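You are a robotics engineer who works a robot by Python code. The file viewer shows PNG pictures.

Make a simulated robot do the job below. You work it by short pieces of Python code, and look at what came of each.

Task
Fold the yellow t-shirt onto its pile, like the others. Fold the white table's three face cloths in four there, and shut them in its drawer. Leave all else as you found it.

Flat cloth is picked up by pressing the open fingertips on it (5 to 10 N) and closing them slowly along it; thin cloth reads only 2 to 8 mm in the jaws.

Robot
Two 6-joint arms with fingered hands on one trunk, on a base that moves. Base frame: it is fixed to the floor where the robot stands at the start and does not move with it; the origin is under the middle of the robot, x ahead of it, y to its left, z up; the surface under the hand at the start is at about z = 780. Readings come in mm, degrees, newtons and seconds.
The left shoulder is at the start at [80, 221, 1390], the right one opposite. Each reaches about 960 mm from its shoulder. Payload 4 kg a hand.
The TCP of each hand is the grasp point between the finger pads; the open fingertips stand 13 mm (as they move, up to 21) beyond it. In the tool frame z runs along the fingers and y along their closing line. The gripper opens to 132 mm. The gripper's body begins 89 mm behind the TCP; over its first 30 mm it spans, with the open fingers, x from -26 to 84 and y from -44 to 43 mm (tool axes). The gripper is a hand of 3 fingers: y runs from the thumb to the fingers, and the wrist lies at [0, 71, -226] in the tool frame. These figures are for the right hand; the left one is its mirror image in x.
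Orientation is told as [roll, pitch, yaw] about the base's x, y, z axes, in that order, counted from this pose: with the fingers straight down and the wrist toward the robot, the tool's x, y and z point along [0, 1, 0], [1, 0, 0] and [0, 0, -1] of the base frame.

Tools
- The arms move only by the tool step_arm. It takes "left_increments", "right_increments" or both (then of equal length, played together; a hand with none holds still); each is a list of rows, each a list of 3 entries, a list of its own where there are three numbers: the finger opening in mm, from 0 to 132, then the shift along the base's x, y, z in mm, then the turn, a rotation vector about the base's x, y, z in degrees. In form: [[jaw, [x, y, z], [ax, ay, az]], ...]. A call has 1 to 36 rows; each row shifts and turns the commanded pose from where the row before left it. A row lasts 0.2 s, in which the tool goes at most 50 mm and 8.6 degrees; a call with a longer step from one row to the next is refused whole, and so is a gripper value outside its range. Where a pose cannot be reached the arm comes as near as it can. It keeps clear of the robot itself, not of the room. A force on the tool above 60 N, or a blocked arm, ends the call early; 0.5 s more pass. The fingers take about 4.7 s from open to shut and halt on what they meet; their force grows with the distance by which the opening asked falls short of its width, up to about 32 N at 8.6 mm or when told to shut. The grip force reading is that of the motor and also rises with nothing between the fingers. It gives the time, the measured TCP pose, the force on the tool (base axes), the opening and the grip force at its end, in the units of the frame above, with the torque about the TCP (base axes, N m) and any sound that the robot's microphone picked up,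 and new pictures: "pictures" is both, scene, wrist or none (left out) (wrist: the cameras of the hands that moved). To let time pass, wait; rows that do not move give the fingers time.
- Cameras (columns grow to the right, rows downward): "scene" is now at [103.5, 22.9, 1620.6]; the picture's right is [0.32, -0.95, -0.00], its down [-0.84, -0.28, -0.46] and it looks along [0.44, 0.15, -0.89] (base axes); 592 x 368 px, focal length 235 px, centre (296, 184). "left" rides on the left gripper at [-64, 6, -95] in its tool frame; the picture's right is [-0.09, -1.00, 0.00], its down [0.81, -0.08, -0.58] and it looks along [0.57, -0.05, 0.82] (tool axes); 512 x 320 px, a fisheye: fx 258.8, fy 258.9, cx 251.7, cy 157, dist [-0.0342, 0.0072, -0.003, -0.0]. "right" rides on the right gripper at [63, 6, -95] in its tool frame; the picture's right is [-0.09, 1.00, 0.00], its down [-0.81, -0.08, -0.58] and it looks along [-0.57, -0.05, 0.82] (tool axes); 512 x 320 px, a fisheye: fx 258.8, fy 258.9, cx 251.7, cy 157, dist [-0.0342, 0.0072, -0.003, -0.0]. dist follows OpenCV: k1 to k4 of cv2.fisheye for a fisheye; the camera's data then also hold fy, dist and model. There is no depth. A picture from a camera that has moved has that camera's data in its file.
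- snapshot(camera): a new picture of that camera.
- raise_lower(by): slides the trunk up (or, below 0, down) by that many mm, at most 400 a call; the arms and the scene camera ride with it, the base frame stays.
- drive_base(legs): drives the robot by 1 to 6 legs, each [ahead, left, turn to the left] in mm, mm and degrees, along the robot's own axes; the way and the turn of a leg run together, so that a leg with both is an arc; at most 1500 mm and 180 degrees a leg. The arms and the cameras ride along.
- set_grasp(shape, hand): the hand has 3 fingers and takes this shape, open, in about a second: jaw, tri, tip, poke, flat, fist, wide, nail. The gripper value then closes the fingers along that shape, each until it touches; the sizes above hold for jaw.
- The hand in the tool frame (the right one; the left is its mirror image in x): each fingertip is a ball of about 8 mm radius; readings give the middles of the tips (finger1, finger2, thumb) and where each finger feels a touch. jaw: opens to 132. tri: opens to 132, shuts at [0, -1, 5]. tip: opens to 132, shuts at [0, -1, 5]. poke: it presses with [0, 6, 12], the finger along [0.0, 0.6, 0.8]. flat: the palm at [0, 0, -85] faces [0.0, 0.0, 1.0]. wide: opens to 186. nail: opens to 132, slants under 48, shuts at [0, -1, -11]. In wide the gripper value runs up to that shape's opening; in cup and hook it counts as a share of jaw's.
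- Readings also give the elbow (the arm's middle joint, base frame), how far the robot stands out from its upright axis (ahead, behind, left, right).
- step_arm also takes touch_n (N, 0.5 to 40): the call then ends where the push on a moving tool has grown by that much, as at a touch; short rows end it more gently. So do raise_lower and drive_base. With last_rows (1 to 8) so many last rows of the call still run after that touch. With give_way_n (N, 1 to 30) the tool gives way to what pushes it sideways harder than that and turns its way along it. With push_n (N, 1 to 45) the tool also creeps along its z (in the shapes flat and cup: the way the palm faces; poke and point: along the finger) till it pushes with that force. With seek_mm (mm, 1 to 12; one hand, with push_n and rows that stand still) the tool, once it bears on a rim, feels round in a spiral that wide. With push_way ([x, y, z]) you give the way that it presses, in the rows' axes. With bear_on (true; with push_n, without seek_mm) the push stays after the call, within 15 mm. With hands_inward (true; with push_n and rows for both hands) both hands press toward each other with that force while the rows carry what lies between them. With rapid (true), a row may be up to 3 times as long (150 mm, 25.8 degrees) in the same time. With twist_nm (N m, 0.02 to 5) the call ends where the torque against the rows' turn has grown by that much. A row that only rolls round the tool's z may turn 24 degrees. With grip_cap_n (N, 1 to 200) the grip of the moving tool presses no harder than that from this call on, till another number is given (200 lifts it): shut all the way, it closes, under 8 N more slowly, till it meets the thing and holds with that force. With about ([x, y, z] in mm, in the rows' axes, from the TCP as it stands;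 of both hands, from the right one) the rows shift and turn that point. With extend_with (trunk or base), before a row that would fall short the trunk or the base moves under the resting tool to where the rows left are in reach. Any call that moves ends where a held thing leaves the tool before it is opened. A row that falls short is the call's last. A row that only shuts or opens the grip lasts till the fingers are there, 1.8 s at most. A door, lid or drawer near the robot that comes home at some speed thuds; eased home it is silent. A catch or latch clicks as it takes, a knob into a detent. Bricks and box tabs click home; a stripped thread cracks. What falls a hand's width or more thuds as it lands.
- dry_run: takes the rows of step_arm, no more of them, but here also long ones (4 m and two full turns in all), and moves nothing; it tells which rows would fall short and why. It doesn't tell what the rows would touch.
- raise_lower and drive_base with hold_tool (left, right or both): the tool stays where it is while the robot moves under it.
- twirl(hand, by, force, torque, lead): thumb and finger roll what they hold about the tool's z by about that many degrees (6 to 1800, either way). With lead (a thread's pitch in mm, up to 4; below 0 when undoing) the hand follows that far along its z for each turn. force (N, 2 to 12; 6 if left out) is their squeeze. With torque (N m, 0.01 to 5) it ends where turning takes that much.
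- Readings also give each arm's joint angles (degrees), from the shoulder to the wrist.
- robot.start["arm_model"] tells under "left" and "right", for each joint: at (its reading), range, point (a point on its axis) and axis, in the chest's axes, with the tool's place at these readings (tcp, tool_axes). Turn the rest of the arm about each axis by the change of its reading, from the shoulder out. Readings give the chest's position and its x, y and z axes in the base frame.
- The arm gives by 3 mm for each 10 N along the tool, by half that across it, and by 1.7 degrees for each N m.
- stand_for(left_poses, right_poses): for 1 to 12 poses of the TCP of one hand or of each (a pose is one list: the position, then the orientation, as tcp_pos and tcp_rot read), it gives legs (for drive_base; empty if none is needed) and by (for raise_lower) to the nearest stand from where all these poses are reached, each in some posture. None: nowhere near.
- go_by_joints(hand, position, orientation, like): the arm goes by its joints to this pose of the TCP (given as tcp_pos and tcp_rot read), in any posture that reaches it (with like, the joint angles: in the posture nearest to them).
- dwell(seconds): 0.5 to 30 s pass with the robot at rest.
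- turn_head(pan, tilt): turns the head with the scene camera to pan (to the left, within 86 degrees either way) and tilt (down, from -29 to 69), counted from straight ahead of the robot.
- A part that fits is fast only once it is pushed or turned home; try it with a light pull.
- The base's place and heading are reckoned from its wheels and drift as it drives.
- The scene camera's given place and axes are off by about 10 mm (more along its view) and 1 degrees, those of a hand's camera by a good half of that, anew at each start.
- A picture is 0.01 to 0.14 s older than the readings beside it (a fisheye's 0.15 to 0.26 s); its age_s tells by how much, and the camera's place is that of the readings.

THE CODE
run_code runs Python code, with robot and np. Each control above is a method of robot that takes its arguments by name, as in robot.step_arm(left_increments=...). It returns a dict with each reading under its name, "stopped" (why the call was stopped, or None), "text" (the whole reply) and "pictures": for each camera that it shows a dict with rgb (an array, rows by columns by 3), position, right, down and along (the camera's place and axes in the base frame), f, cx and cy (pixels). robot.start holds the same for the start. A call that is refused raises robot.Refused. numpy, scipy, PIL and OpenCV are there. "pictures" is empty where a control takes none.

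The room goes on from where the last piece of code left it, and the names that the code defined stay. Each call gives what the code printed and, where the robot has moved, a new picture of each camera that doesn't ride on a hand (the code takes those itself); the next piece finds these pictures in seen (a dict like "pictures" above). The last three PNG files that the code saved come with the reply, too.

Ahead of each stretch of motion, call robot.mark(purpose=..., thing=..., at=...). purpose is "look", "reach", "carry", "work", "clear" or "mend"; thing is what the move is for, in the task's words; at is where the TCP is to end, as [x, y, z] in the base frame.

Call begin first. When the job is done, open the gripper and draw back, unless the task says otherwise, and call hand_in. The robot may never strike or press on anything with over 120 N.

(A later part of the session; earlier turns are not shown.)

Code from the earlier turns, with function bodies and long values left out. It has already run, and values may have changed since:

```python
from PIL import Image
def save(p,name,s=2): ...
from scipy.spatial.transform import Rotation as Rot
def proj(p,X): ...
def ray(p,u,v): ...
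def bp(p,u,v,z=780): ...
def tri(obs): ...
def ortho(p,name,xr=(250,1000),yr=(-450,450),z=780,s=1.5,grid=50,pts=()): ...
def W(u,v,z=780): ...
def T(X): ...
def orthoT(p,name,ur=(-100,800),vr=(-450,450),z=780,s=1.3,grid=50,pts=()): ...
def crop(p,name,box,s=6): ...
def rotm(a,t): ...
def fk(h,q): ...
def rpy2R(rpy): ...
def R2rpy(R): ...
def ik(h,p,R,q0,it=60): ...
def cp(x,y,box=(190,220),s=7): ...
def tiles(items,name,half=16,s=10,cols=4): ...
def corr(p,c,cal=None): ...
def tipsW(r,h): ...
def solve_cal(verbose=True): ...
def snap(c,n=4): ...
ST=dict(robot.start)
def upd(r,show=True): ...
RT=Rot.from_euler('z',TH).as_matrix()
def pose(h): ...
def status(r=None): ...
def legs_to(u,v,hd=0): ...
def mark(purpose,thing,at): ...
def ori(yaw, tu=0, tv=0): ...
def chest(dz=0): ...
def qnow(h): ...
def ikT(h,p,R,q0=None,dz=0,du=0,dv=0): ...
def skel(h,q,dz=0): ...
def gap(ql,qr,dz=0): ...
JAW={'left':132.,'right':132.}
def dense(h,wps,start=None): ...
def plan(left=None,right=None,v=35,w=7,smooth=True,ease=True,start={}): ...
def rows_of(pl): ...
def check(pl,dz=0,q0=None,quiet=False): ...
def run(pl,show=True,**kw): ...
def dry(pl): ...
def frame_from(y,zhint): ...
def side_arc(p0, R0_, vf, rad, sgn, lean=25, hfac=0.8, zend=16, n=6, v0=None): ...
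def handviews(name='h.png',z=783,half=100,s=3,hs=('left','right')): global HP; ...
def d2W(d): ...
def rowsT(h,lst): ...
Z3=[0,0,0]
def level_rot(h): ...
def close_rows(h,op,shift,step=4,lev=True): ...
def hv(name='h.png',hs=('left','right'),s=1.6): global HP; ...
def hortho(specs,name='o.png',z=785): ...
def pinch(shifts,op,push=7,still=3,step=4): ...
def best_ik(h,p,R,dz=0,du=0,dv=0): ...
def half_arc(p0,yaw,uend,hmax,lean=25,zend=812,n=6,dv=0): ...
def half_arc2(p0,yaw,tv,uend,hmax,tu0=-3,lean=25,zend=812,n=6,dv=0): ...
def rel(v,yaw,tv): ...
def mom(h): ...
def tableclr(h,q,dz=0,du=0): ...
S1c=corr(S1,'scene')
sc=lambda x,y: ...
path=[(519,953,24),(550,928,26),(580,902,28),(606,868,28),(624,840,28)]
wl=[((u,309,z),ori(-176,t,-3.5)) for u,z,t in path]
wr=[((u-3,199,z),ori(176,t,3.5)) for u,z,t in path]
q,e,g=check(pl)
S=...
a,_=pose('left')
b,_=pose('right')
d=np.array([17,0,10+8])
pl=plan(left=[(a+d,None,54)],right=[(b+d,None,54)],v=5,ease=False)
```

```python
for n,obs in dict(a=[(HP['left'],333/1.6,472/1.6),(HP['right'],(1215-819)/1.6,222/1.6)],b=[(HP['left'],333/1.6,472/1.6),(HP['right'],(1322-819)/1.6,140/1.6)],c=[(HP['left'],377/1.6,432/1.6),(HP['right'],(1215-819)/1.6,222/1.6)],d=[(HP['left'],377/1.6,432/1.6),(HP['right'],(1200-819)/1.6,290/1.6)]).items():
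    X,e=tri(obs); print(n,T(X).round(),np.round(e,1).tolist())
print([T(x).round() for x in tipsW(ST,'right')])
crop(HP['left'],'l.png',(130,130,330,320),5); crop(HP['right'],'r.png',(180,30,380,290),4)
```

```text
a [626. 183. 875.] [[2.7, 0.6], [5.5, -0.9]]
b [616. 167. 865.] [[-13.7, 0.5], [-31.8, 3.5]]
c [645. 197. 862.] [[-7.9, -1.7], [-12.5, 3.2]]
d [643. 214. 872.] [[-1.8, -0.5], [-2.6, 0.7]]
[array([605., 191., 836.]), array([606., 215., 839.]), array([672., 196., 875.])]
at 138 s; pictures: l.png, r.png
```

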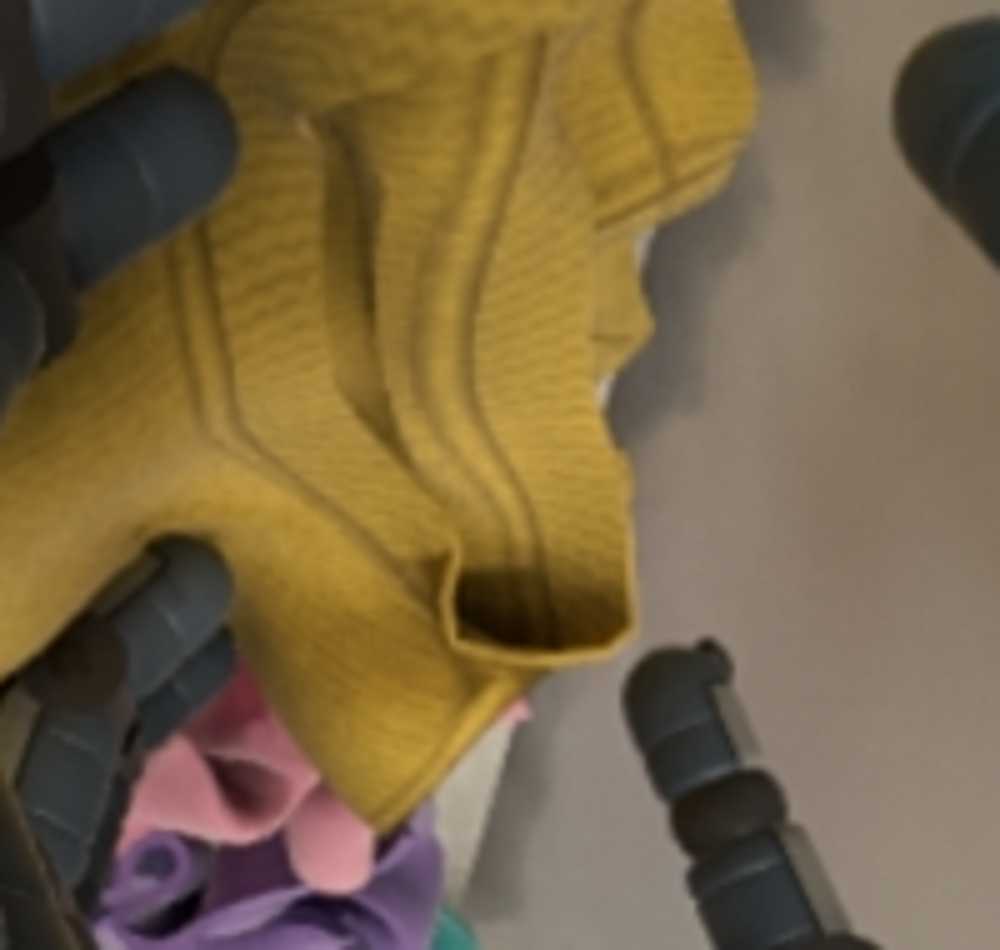

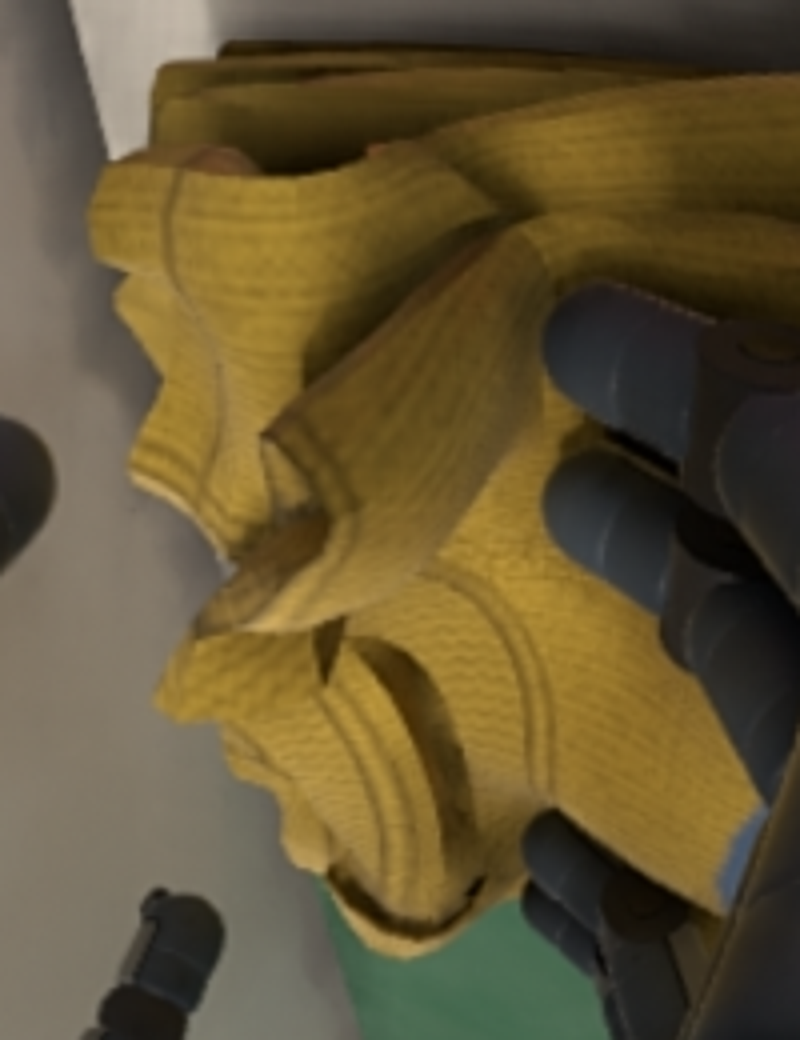

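```python
JAW['left']=JAW['right']=58
mark('work','yellow t-shirt',(672,196,856))
pl=plan(right=[((644,198,869),None,52),((660,196,865),ori(176,29,3),38),((672,196,860),ori(176,30,3),28),((672,196,853),None,28)],v=8,ease=False)
q,e,g=check(pl)
if e<2:
    run(pl); hv('h1.png')
    mark('clear','yellow t-shirt',(520,150,930))
    pl=plan(left=[((636,311,895),None,50),((540,320,935),ori(-172,22,-3),44)],right=[((660,194,893),None,30),((540,150,935),ori(176,22,3),44)],v=25)
    q,e,g=check(pl); run(pl); hv(); S=snap('scene',6); orthoT(S,'s.png',ur=(400,760),vr=(80,420),z=832,s=2.4)
```

```text
rows 6 {'right': {'err': np.float64(0.2), 'margin': 25, 'dq': 6, 'q': [-14.0, 56.0, 27.0, -47.0, -20.0, -124.0]}} gap 23 umax 652
t=139.4 stop=None
 l p=[641.1 309.6 860. ] rpy=[   6.   27. -175.] w=53.5 gf=0.1 F=[-2.2 -1.2  4.7]
 r p=[671.7 196.7 852.1] rpy=[ -6.  29. 174.] w=27.6 gf=0.0 F=[-3.2  0.9  3.5]
 {"right joints allow a turn about the tool's z of": [20.0, 0.0], 'stops so far': 1}
rows 10 {'left': {'err': np.float64(0.1), 'margin': 17, 'dq': 6, 'q': [-15.0, 35.0, 84.0, -18.0, -61.0, -155.0]}, 'right': {'err': np.float64(0.1), 'margin': 11, 'dq': 9, 'q': [-12.0, 34.0, 87.0, -14.0, -60.0, -161.0]}} gap 21 umax 651
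t=142.3 stop=None
 l p=[540.3 319.3 933.3] rpy=[   7.   22. -170.] w=44.8 gf=0.1 F=[-0.8 -1.   0.8]
 r p=[539.5 148.7 932.8] rpy=[ -5.  22. 175.] w=42.0 gf=0.0 F=[ 0.2  0.8 -0.7]
 {"left joints allow a turn about the tool's z of": [10.0, -110.0], "right joints allow a turn about the tool's z of": [110.0, 0.0], 'stops so far': 1}
at 142 s; pictures: scene, h1.png, h.png, s.png
```

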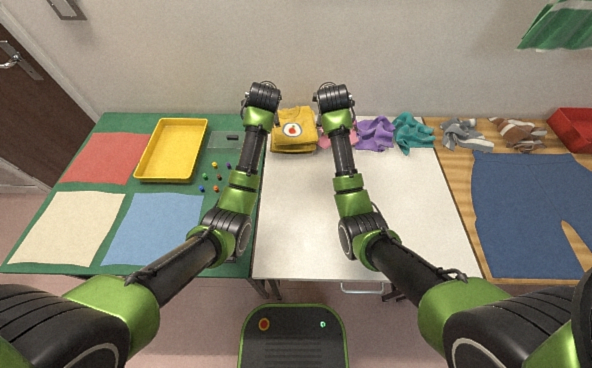

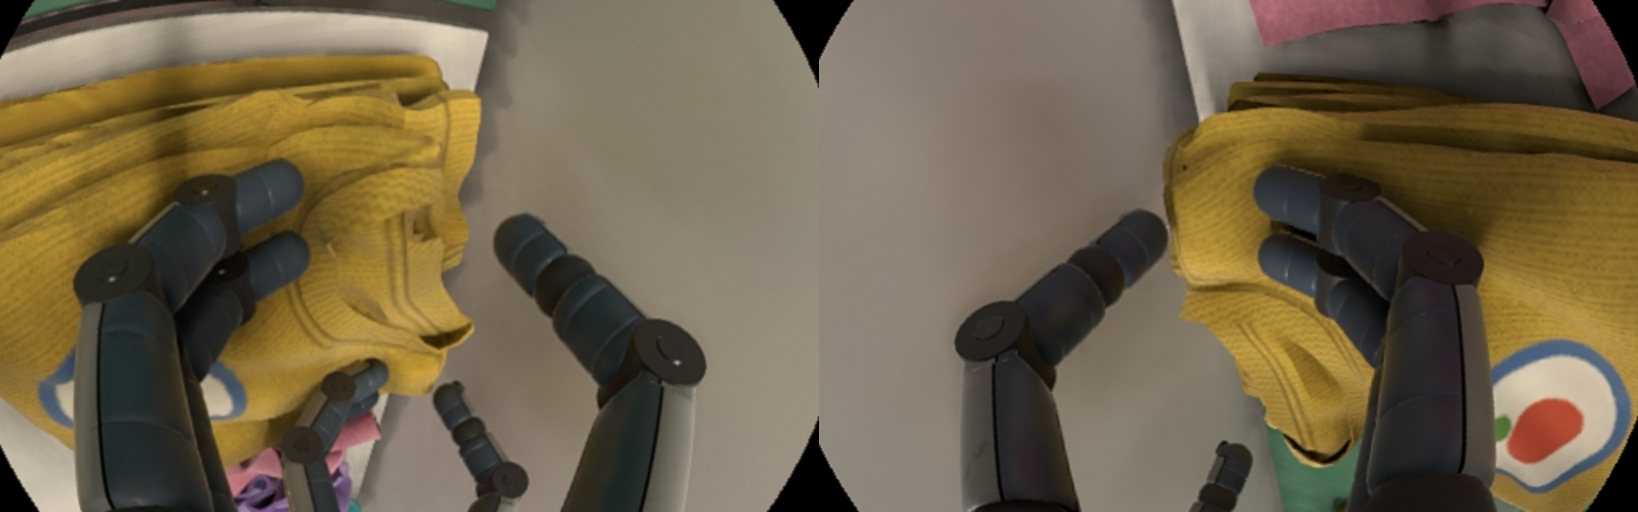

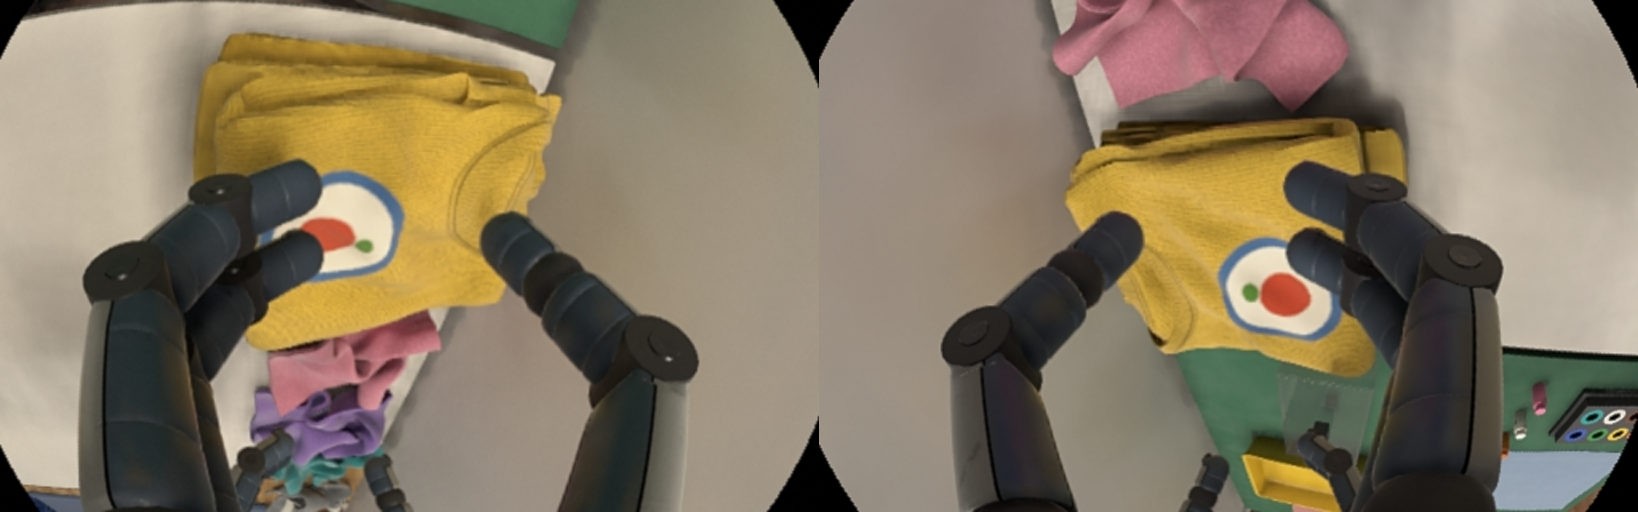

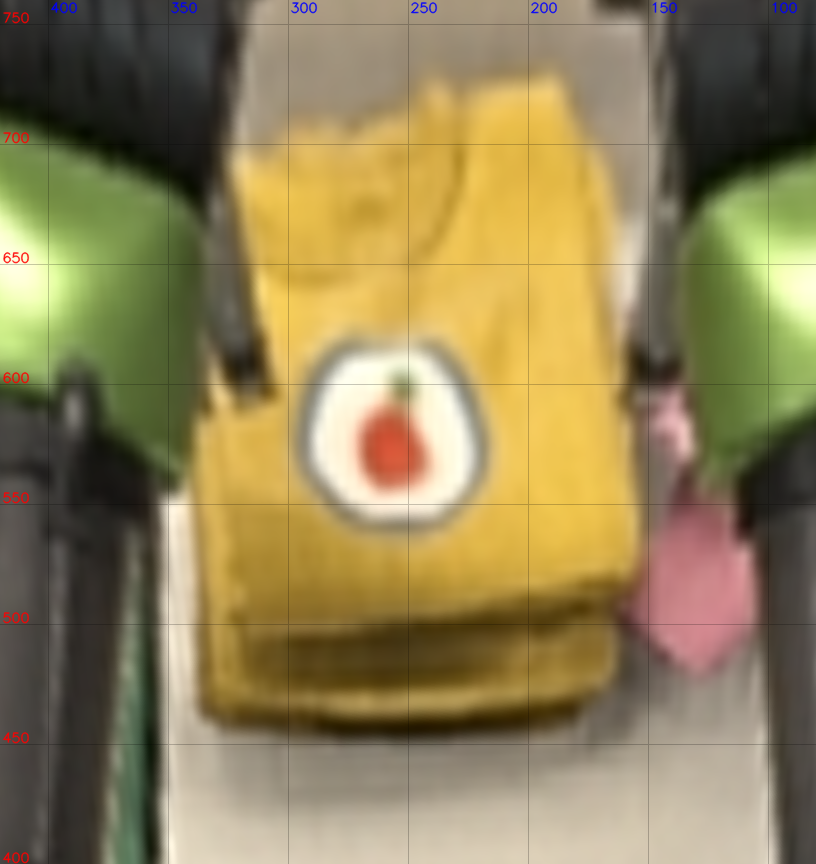

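```python
X,e=tri([(HP['left'],366/1.6,246/1.6),(HP['right'],(1250-819)/1.6,292/1.6)]); print('leaf',T(X).round(),np.round(e,1))
a=orthoT(HP['left'],None,ur=(440,760),vr=(120,390),z=832,s=2.2,grid=20); b=orthoT(HP['right'],None,ur=(440,760),vr=(120,390),z=832,s=2.2,grid=20)
Image.fromarray(np.hstack([a,b])).save('o.png')
crop(HP['left'],'l.png',(100,0,380,240),4); crop(HP['right'],'r.png',(130,50,400,260),4)
```

```text
leaf [568. 252. 857.] [[-0. -0.]
 [-0.  0.]]
at 142 s; pictures: o.png, l.png, r.png
```

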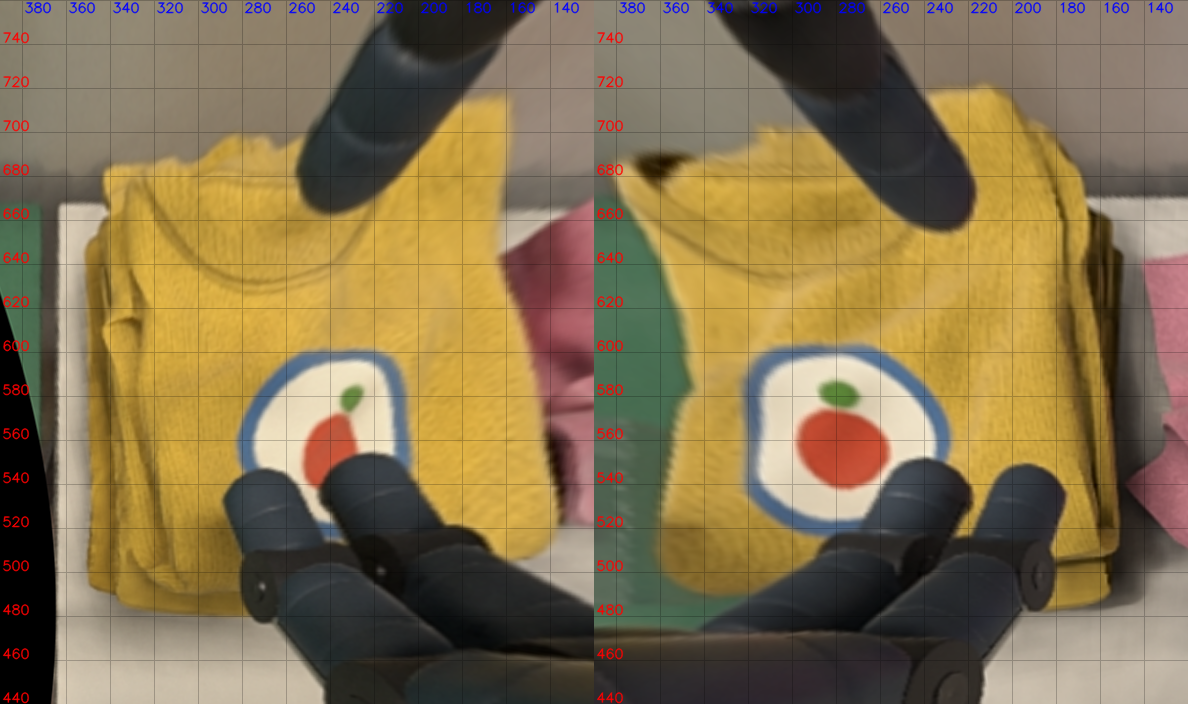

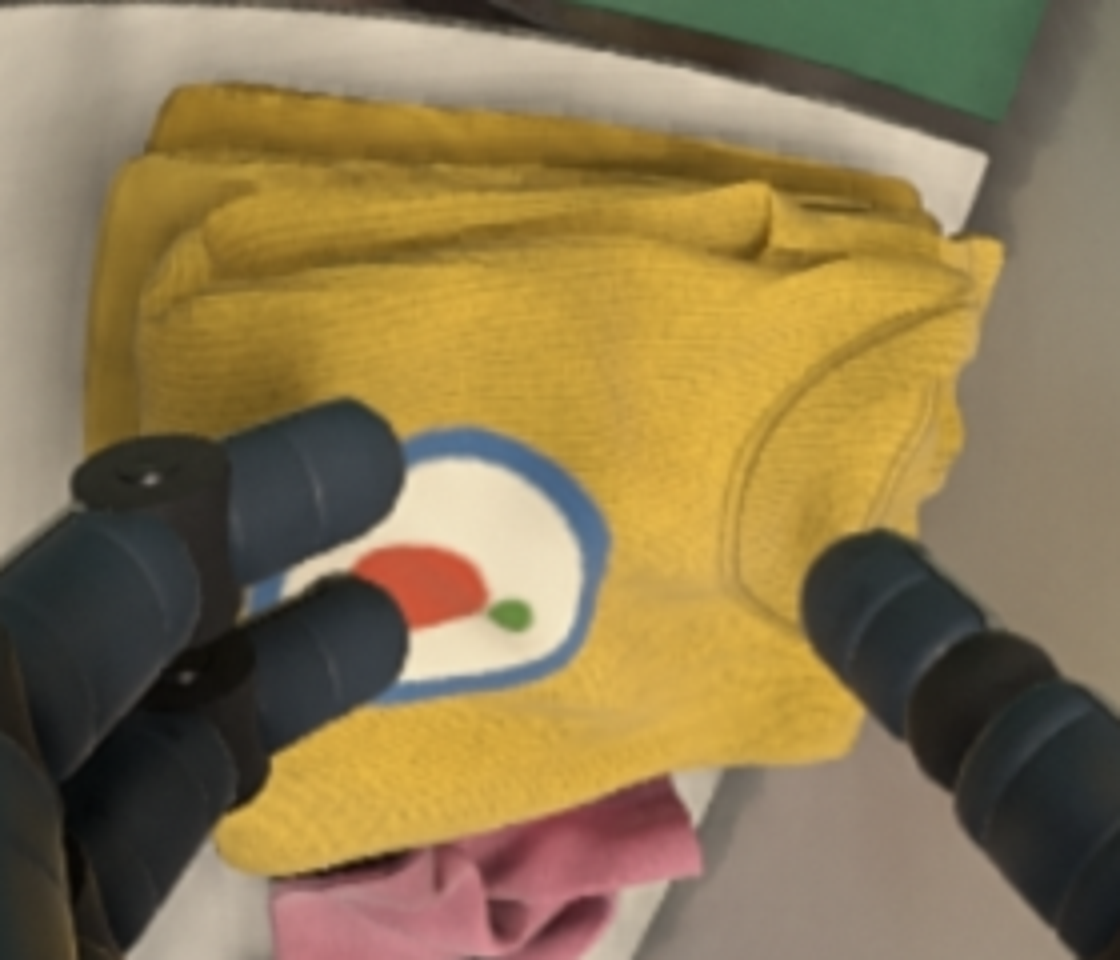

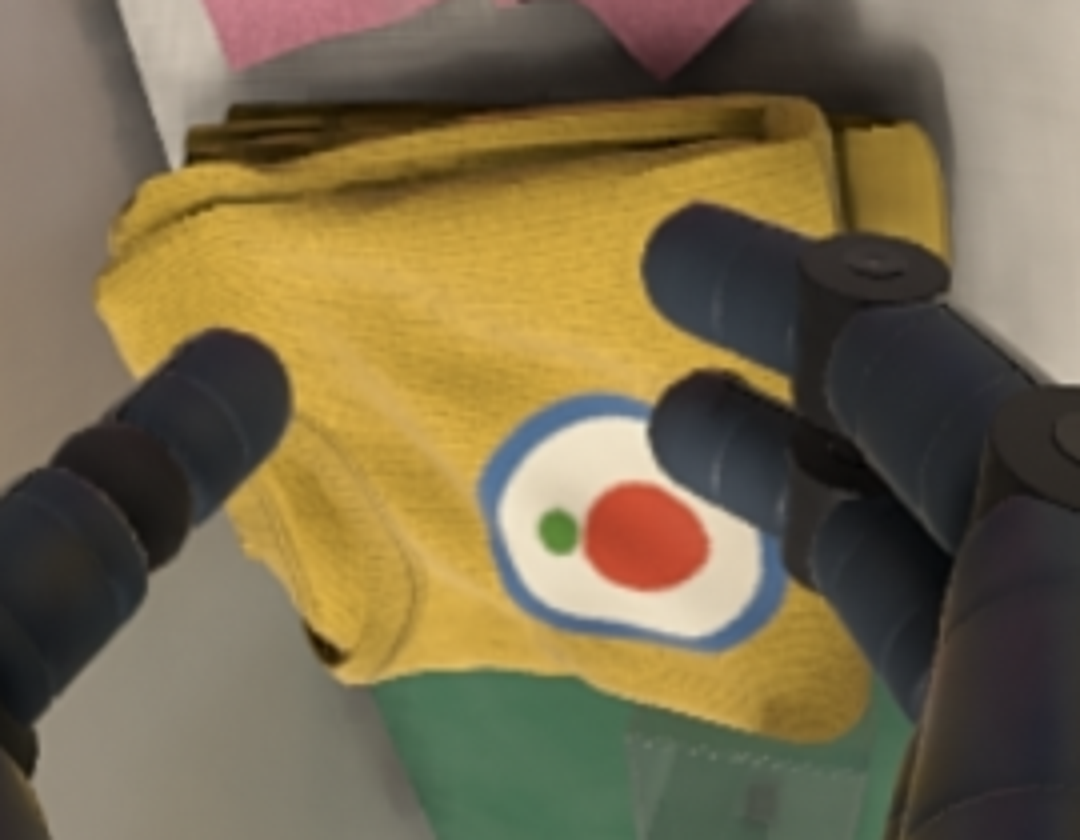

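```python
mark('mend','yellow t-shirt',(545,203,852))
pl=plan(left=[((548,300,885),ori(-174,22,-2),44),((550,298,862),None,44)],right=[((556,195,890),ori(176,22,2),44),((562,200,862),None,44)],v=20)
q,e,g=check(pl); run(pl,show=False)
r=upd(robot.step_arm(left_increments=rowsT('left',[(44,[0,0,-3],Z3)]*6),right_increments=rowsT('right',[(44,[0,0,-3],Z3)]*6),touch_n=3))
r=upd(robot.step_arm(left_increments=rowsT('left',[(44,Z3,Z3)]*3+[(44,[-1.2,0,0],Z3)]*5),right_increments=rowsT('right',[(44,Z3,Z3)]*3+[(44,[-4.4,0.6,0],Z3)]*5),push_n=4))
mark('clear','yellow t-shirt',(440,120,930))
a,_=pose('left'); b,_=pose('right')
pl=plan(left=[(a+[-3,0,40],None,44),((450,330,930),ori(-168,18,-3),44)],right=[(b+[-3,0,40],None,44),((480,110,930),ori(172,18,3),44)],v=25)
q,e,g=check(pl); run(pl); hv()
S=snap('scene',8); orthoT(S,'s.png',ur=(400,760),vr=(80,420),z=835,s=2.4)
a=orthoT(HP['left'],None,ur=(440,760),vr=(120,390),z=832,s=2.2,grid=20); b=orthoT(HP['right'],None,ur=(440,760),vr=(120,390),z=832,s=2.2,grid=20)
Image.fromarray(np.hstack([a,b])).save('o.png')
```

```text
rows 7 {'left': {'err': np.float64(0.3), 'margin': 17, 'dq': 2, 'q': [-17.0, 34.0, 74.0, -22.0, -50.0, -151.0]}, 'right': {'err': np.float64(0.2), 'margin': 12, 'dq': 3, 'q': [-17.0, 36.0, 71.0, -23.0, -49.0, -151.0]}} gap -3 umax 556
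t=145.8 stop=stopped in row 5 (right hand): the force on the tool changed by as much as was asked; the commanded pose now lies on the row's line, as far along as the tool got
 l p=[549.9 297.6 855.5] rpy=[   4.   21. -173.] w=44.8 gf=0.1 F=[-1.1 -0.7  3.7]
 r p=[562.6 200.7 856.1] rpy=[ -4.  22. 175.] w=43.8 gf=0.2 F=[-0.8  0.5  1.1]
 {"left joints allow a turn about the tool's z of": [10.0, -10.0], "right joints allow a turn about the tool's z of": [10.0, -10.0], 'stops so far': 1, 'stopped in row 5 (right hand)': "the force on the tool changed by as much as was asked; the commanded pose now lies on the row's line, as far along as the tool got"}
t=148.2 stop=None
 l p=[544.7 297.9 855.6] rpy=[   4.   22. -173.] w=44.4 gf=0.1 F=[ 0.5 -0.7  4.7]
 r p=[543.9 203.2 853. ] rpy=[ -4.  22. 175.] w=40.9 gf=0.0 F=[ 3.5 -0.3  7.4]
 {"left joints allow a turn about the tool's z of": [10.0, -10.0], "right joints allow a turn about the tool's z of": [10.0, -10.0], 'stops so far': 1}
rows 9 {'left': {'err': np.float64(0.3), 'margin': 18, 'dq': 5, 'q': [-17.0, 26.0, 102.0, -20.0, -74.0, -154.0]}, 'right': {'err': np.float64(0.2), 'margin': 10, 'dq': 5, 'q': [-10.0, 27.0, 100.0, -13.0, -70.0, -162.0]}} gap -7 umax 539
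t=150.9 stop=None
 l p=[450.3 330.1 927.3] rpy=[   7.   17. -167.] w=45.1 gf=0.0 F=[-0.8 -1.2  0.8]
 r p=[478.5 110.3 925.5] rpy=[ -6.  17. 171.] w=43.0 gf=0.1 F=[ 0.3  1.1 -1. ]
 {"left joints allow a turn about the tool's z of": [10.0, -80.0], "right joints allow a turn about the tool's z of": [90.0, -10.0], 'stops so far': 1}
at 151 s; pictures: scene, h.png, s.png, o.png
```

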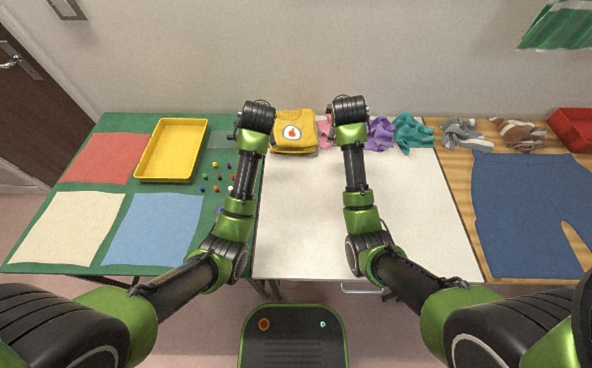

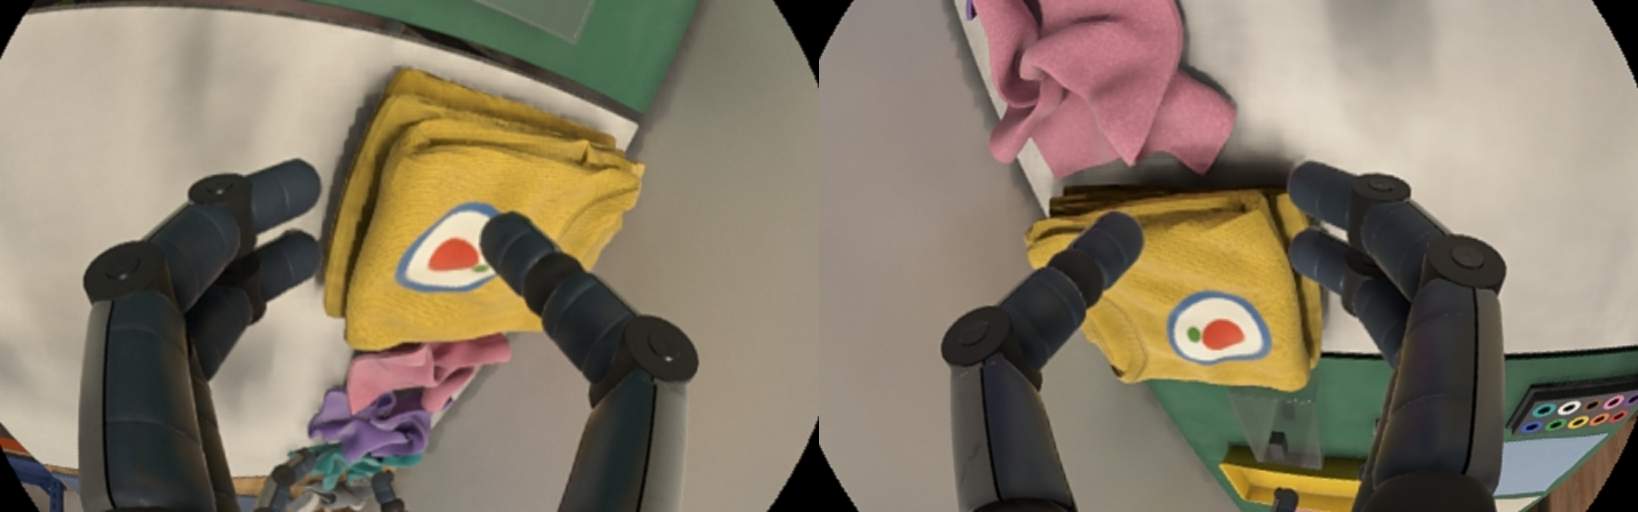

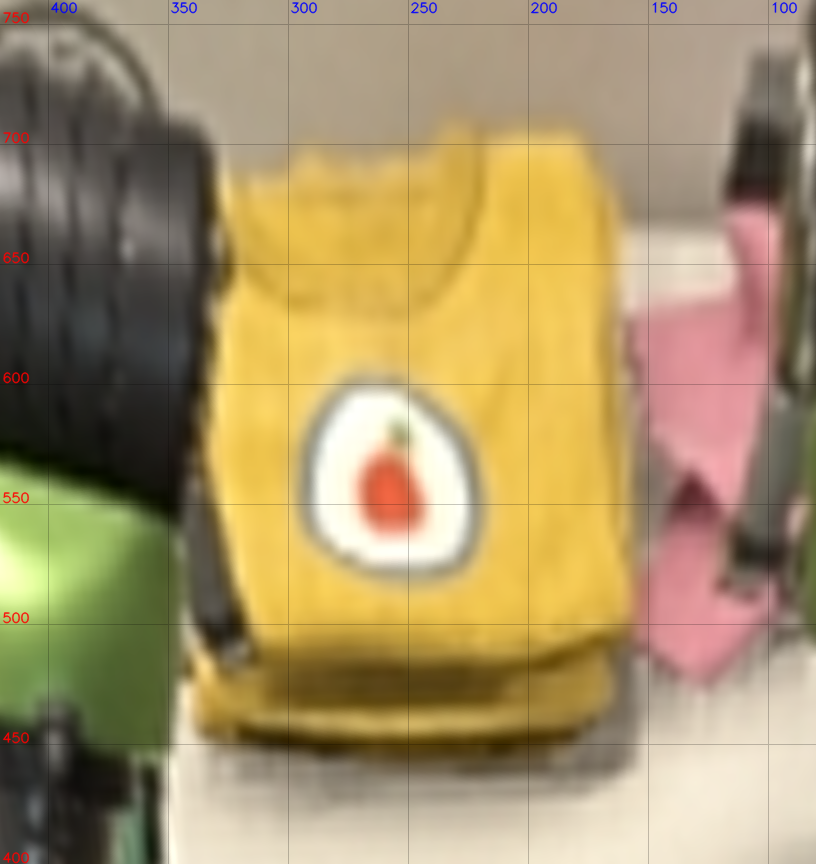

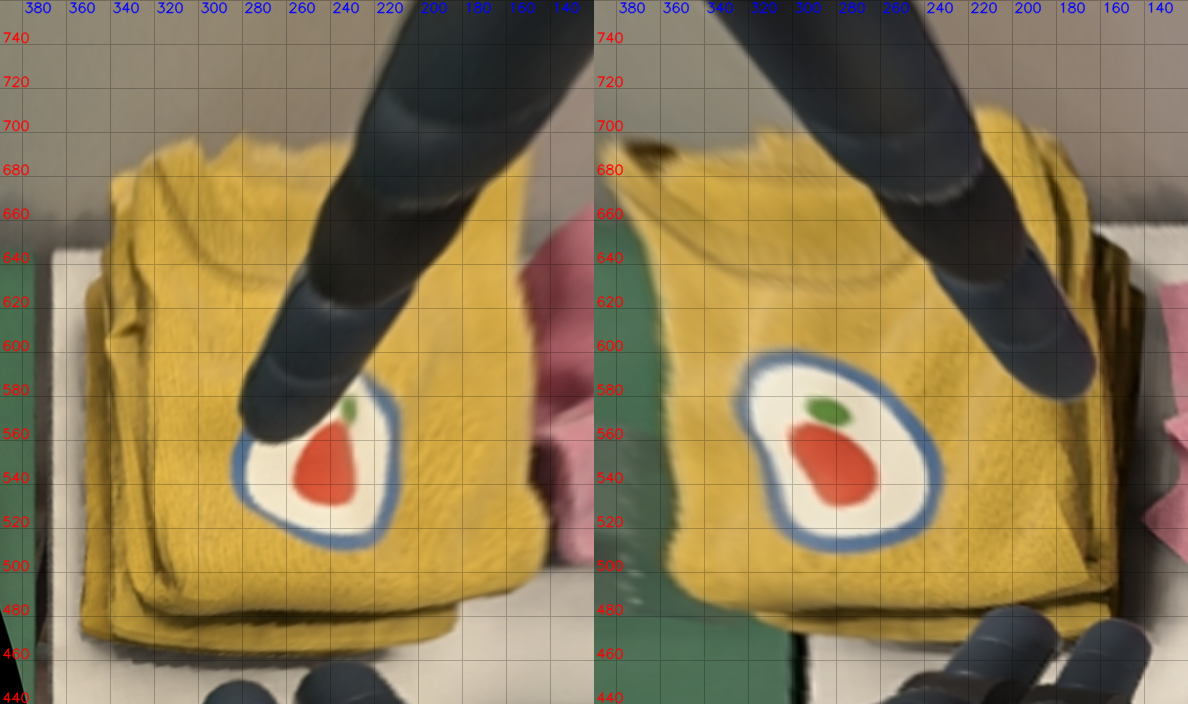

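```python
HP={h:snap(h,6) for h in JAW}
crop(HP['right'],'r.png',(70,0,300,140),6); crop(HP['left'],'l.png',(160,195,340,320),6)
crop(S,'c.png',(310,100,450,165),10)
```

```text
at 151 s; pictures: r.png, l.png, c.png
```

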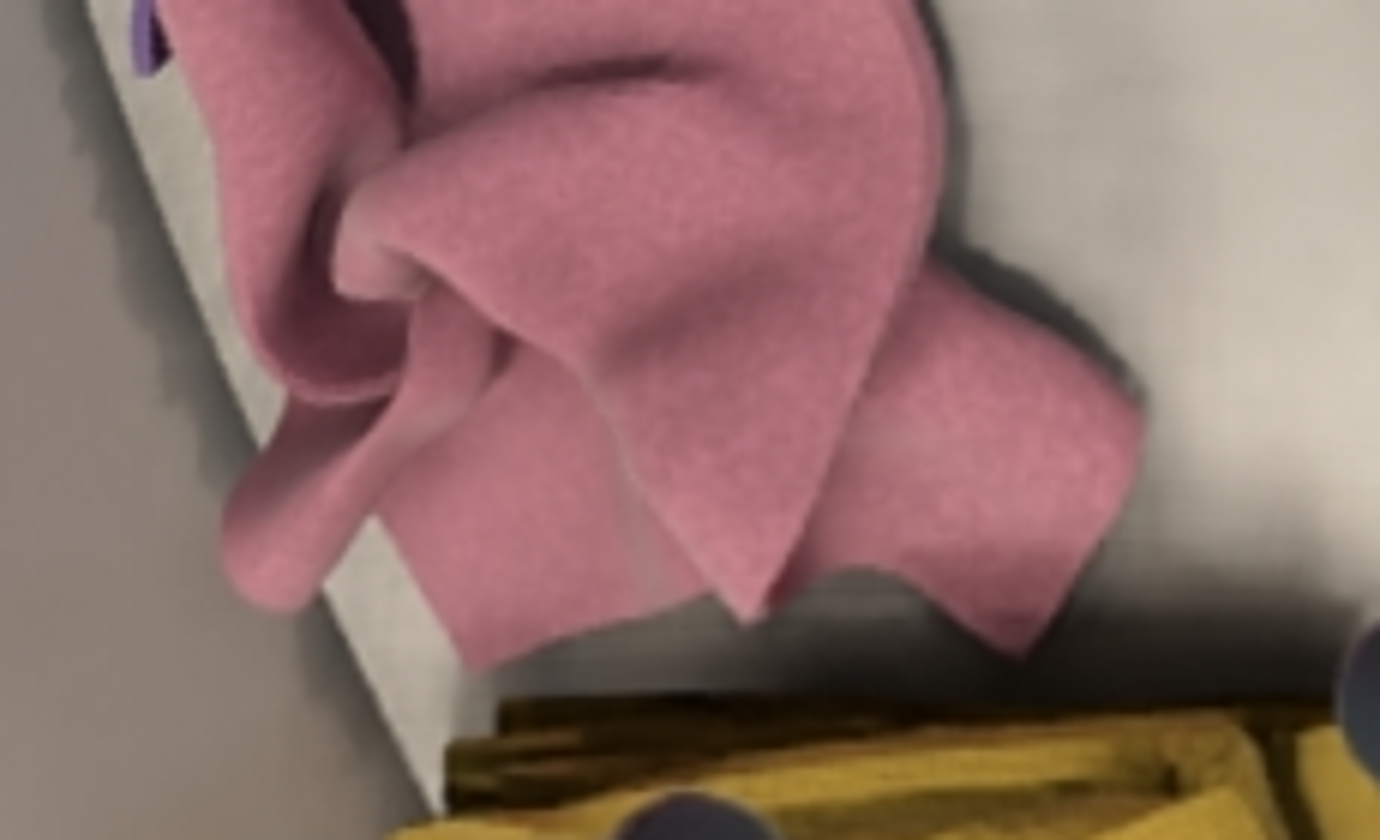

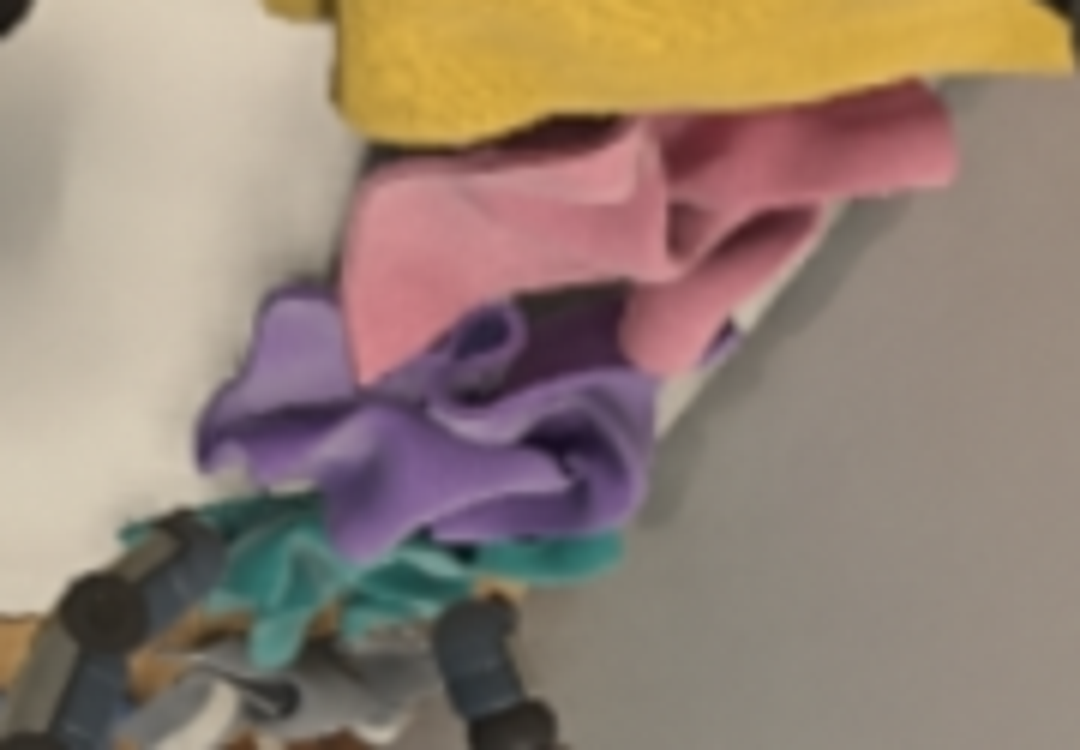

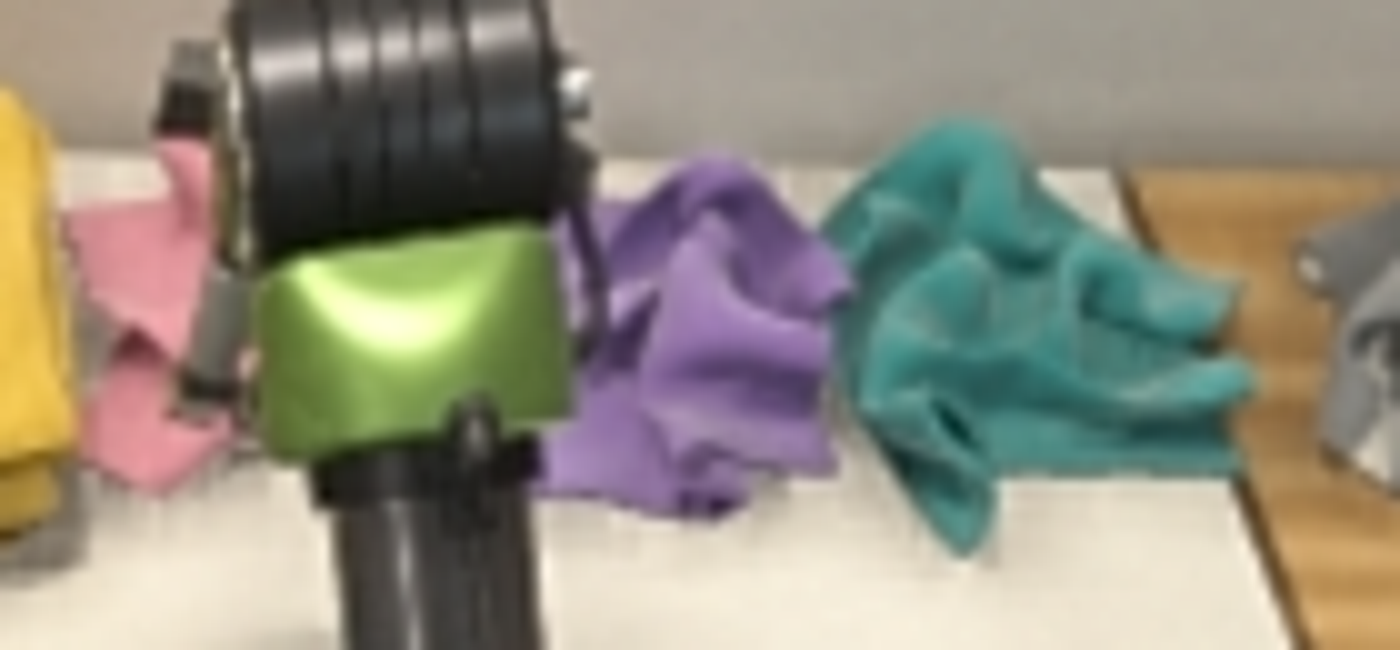

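```python
PICS=[]
_snap2=snap
def snap(c,n=4):
    p=_snap2(c,n); p['t']=ST['time_s']; PICS.append(p); return p
PICS+= [HP['left'],HP['right'],S]
X,e=tri([(HP['left'],160+365/6-.5,195+385/6-.5),(S1c,302.3,139.5)]); print('NR?',T(X).round(),e)
for z in (790,810,830): print(z,T(bp(HP['left'],160+365/6-.5,195+385/6-.5,z)).round())
def fkT(h,q):
    c,A=chest(); p,R,_,_=fk(h,q); return T(A@p+c),RT.T@A@R
def plan_joint(goals,mid={},vmax=45,wmax=8.2):
    n=8
    while True:
        wt=np.ones(n); wt[[0,-1]]=.35; wt[[1,-2]]=.75; t=np.r_[0,np.cumsum(wt)]/wt.sum(); out={}; ok=True
        for h,(qg,pg,Rg,jg) in goals.items():
            q0=qnow(h); p0,R_0=pose(h); Q=q0+np.outer(t,np.array(qg)-q0)+np.outer(np.sin(np.pi*t),mid.get(h,np.zeros(6)))
            F=[fkT(h,q) for q in Q]; pp=np.array([f[0] for f in F]); rr=Rot.from_matrix(np.array([f[1] for f in F]))
            pp=pp+np.outer(1-t,p0-pp[0])+np.outer(t,np.array(pg)-pp[-1])
            e0=(Rot.from_matrix(R_0)*rr[0].inv()).as_rotvec(); e1=(Rot.from_matrix(Rg)*rr[-1].inv()).as_rotvec()
            rr=Rot.from_rotvec(np.outer(1-t,e0)+np.outer(t,e1))*rr
            out[h]=(pp,rr,JAW[h]+(jg-JAW[h])*t)
            if np.linalg.norm(np.diff(pp,axis=0),axis=1).max()>vmax or np.degrees((rr[1:]*rr[:-1].inv()).magnitude()).max()>wmax: ok=False
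        if ok: return out
        n+=1
def goal(h,p,R,j,seed):
    q,e,m=ikT(h,p,R,seed); print(h,q.round(),round(e,1),round(m)); return (q,p,R,j)
G={'left':goal('left',(380,340,900),ori(135,12),48,[0,20,90,20,-80,130]),'right':goal('right',(505,-10,900),ori(-135,20),48,[0,30,80,20,-70,130])}
pl=plan_joint(G); check(pl)
for h in pl: print(h,pl[h][0][::4].round().tolist())
```

```text
NR? [540.   4. 826.] [array([3.72885023, 2.33218031]), array([-0.5107    ,  1.56147969])]
790 [555. -59. 790.]
810 [542. -17. 810.]
830 [528.  24. 830.]
left [-10.  19. 111.  21. -84. 147.] 0.0 25
right [  9.  30.  90.  35. -75. 126.] 0.0 40
rows 41 {'left': {'err': np.float64(0.1), 'margin': 21, 'dq': 8, 'q': [-10.0, 19.0, 111.0, 21.0, -84.0, 147.0]}, 'right': {'err': np.float64(0.1), 'margin': 13, 'dq': 7, 'q': [9.0, 30.0, 90.0, 35.0, -75.0, 126.0]}} gap 19 umax 551
left [[450.0, 330.0, 927.0], [454.0, 290.0, 935.0], [467.0, 255.0, 964.0], [486.0, 245.0, 1001.0], [505.0, 262.0, 1032.0], [518.0, 299.0, 1044.0], [518.0, 341.0, 1032.0], [502.0, 374.0, 1000.0], [470.0, 387.0, 958.0], [427.0, 375.0, 920.0], [384.0, 344.0, 901.0]]
right [[479.0, 110.0, 926.0], [487.0, 143.0, 931.0], [506.0, 170.0, 958.0], [533.0, 172.0, 994.0], [561.0, 147.0, 1027.0], [584.0, 101.0, 1042.0], [595.0, 46.0, 1034.0], [591.0, -1.0, 1004.0], [571.0, -29.0, 963.0], [540.0, -32.0, 924.0], [508.0, -13.0, 901.0]]
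at 151 s; pictures: none, as the robot has not moved
```

```python
pl=plan_joint(G,mid={'left':np.array([5,0,0,0,0,0]),'right':np.array([6,0,3,0,0,0])}); q,e,g=check(pl)
mark('reach','pink face cloth',(535,-5,830))
if e<2 and g>30:
    run(pl); hv(); save(HP['right'],'r.png',3); S=snap('scene',6); crop(S,'c.png',(300,90,440,170),9); print(ST['left_joint angles'],ST['right_joint angles'])
```

```text
rows 42 {'left': {'err': np.float64(0.1), 'margin': 21, 'dq': 7, 'q': [-10.0, 19.0, 111.0, 21.0, -84.0, 147.0]}, 'right': {'err': np.float64(0.1), 'margin': 13, 'dq': 7, 'q': [9.0, 30.0, 90.0, 35.0, -75.0, 126.0]}} gap 92 umax 547
t=161.0 stop=None
 l p=[379.9 339.6 900.5] rpy=[ -8.   9. 134.] w=47.2 gf=0.0 F=[-0.3  0.4  0.7]
 r p=[504.5  -9.  900.4] rpy=[  14.   14. -134.] w=46.5 gf=0.0 F=[-0.3  0.5 -0.8]
 {"left joints allow a turn about the tool's z of": [60.0, -20.0], "right joints allow a turn about the tool's z of": [40.0, -70.0], 'stops so far': 1}
[-9.9, 18.4, 0.0, 111.7, 21.1, -84.7, 147.6] [9.2, 29.1, 0.0, 91.5, 34.1, -75.6, 127.2]
at 161 s; pictures: scene, h.png, r.png, c.png
```

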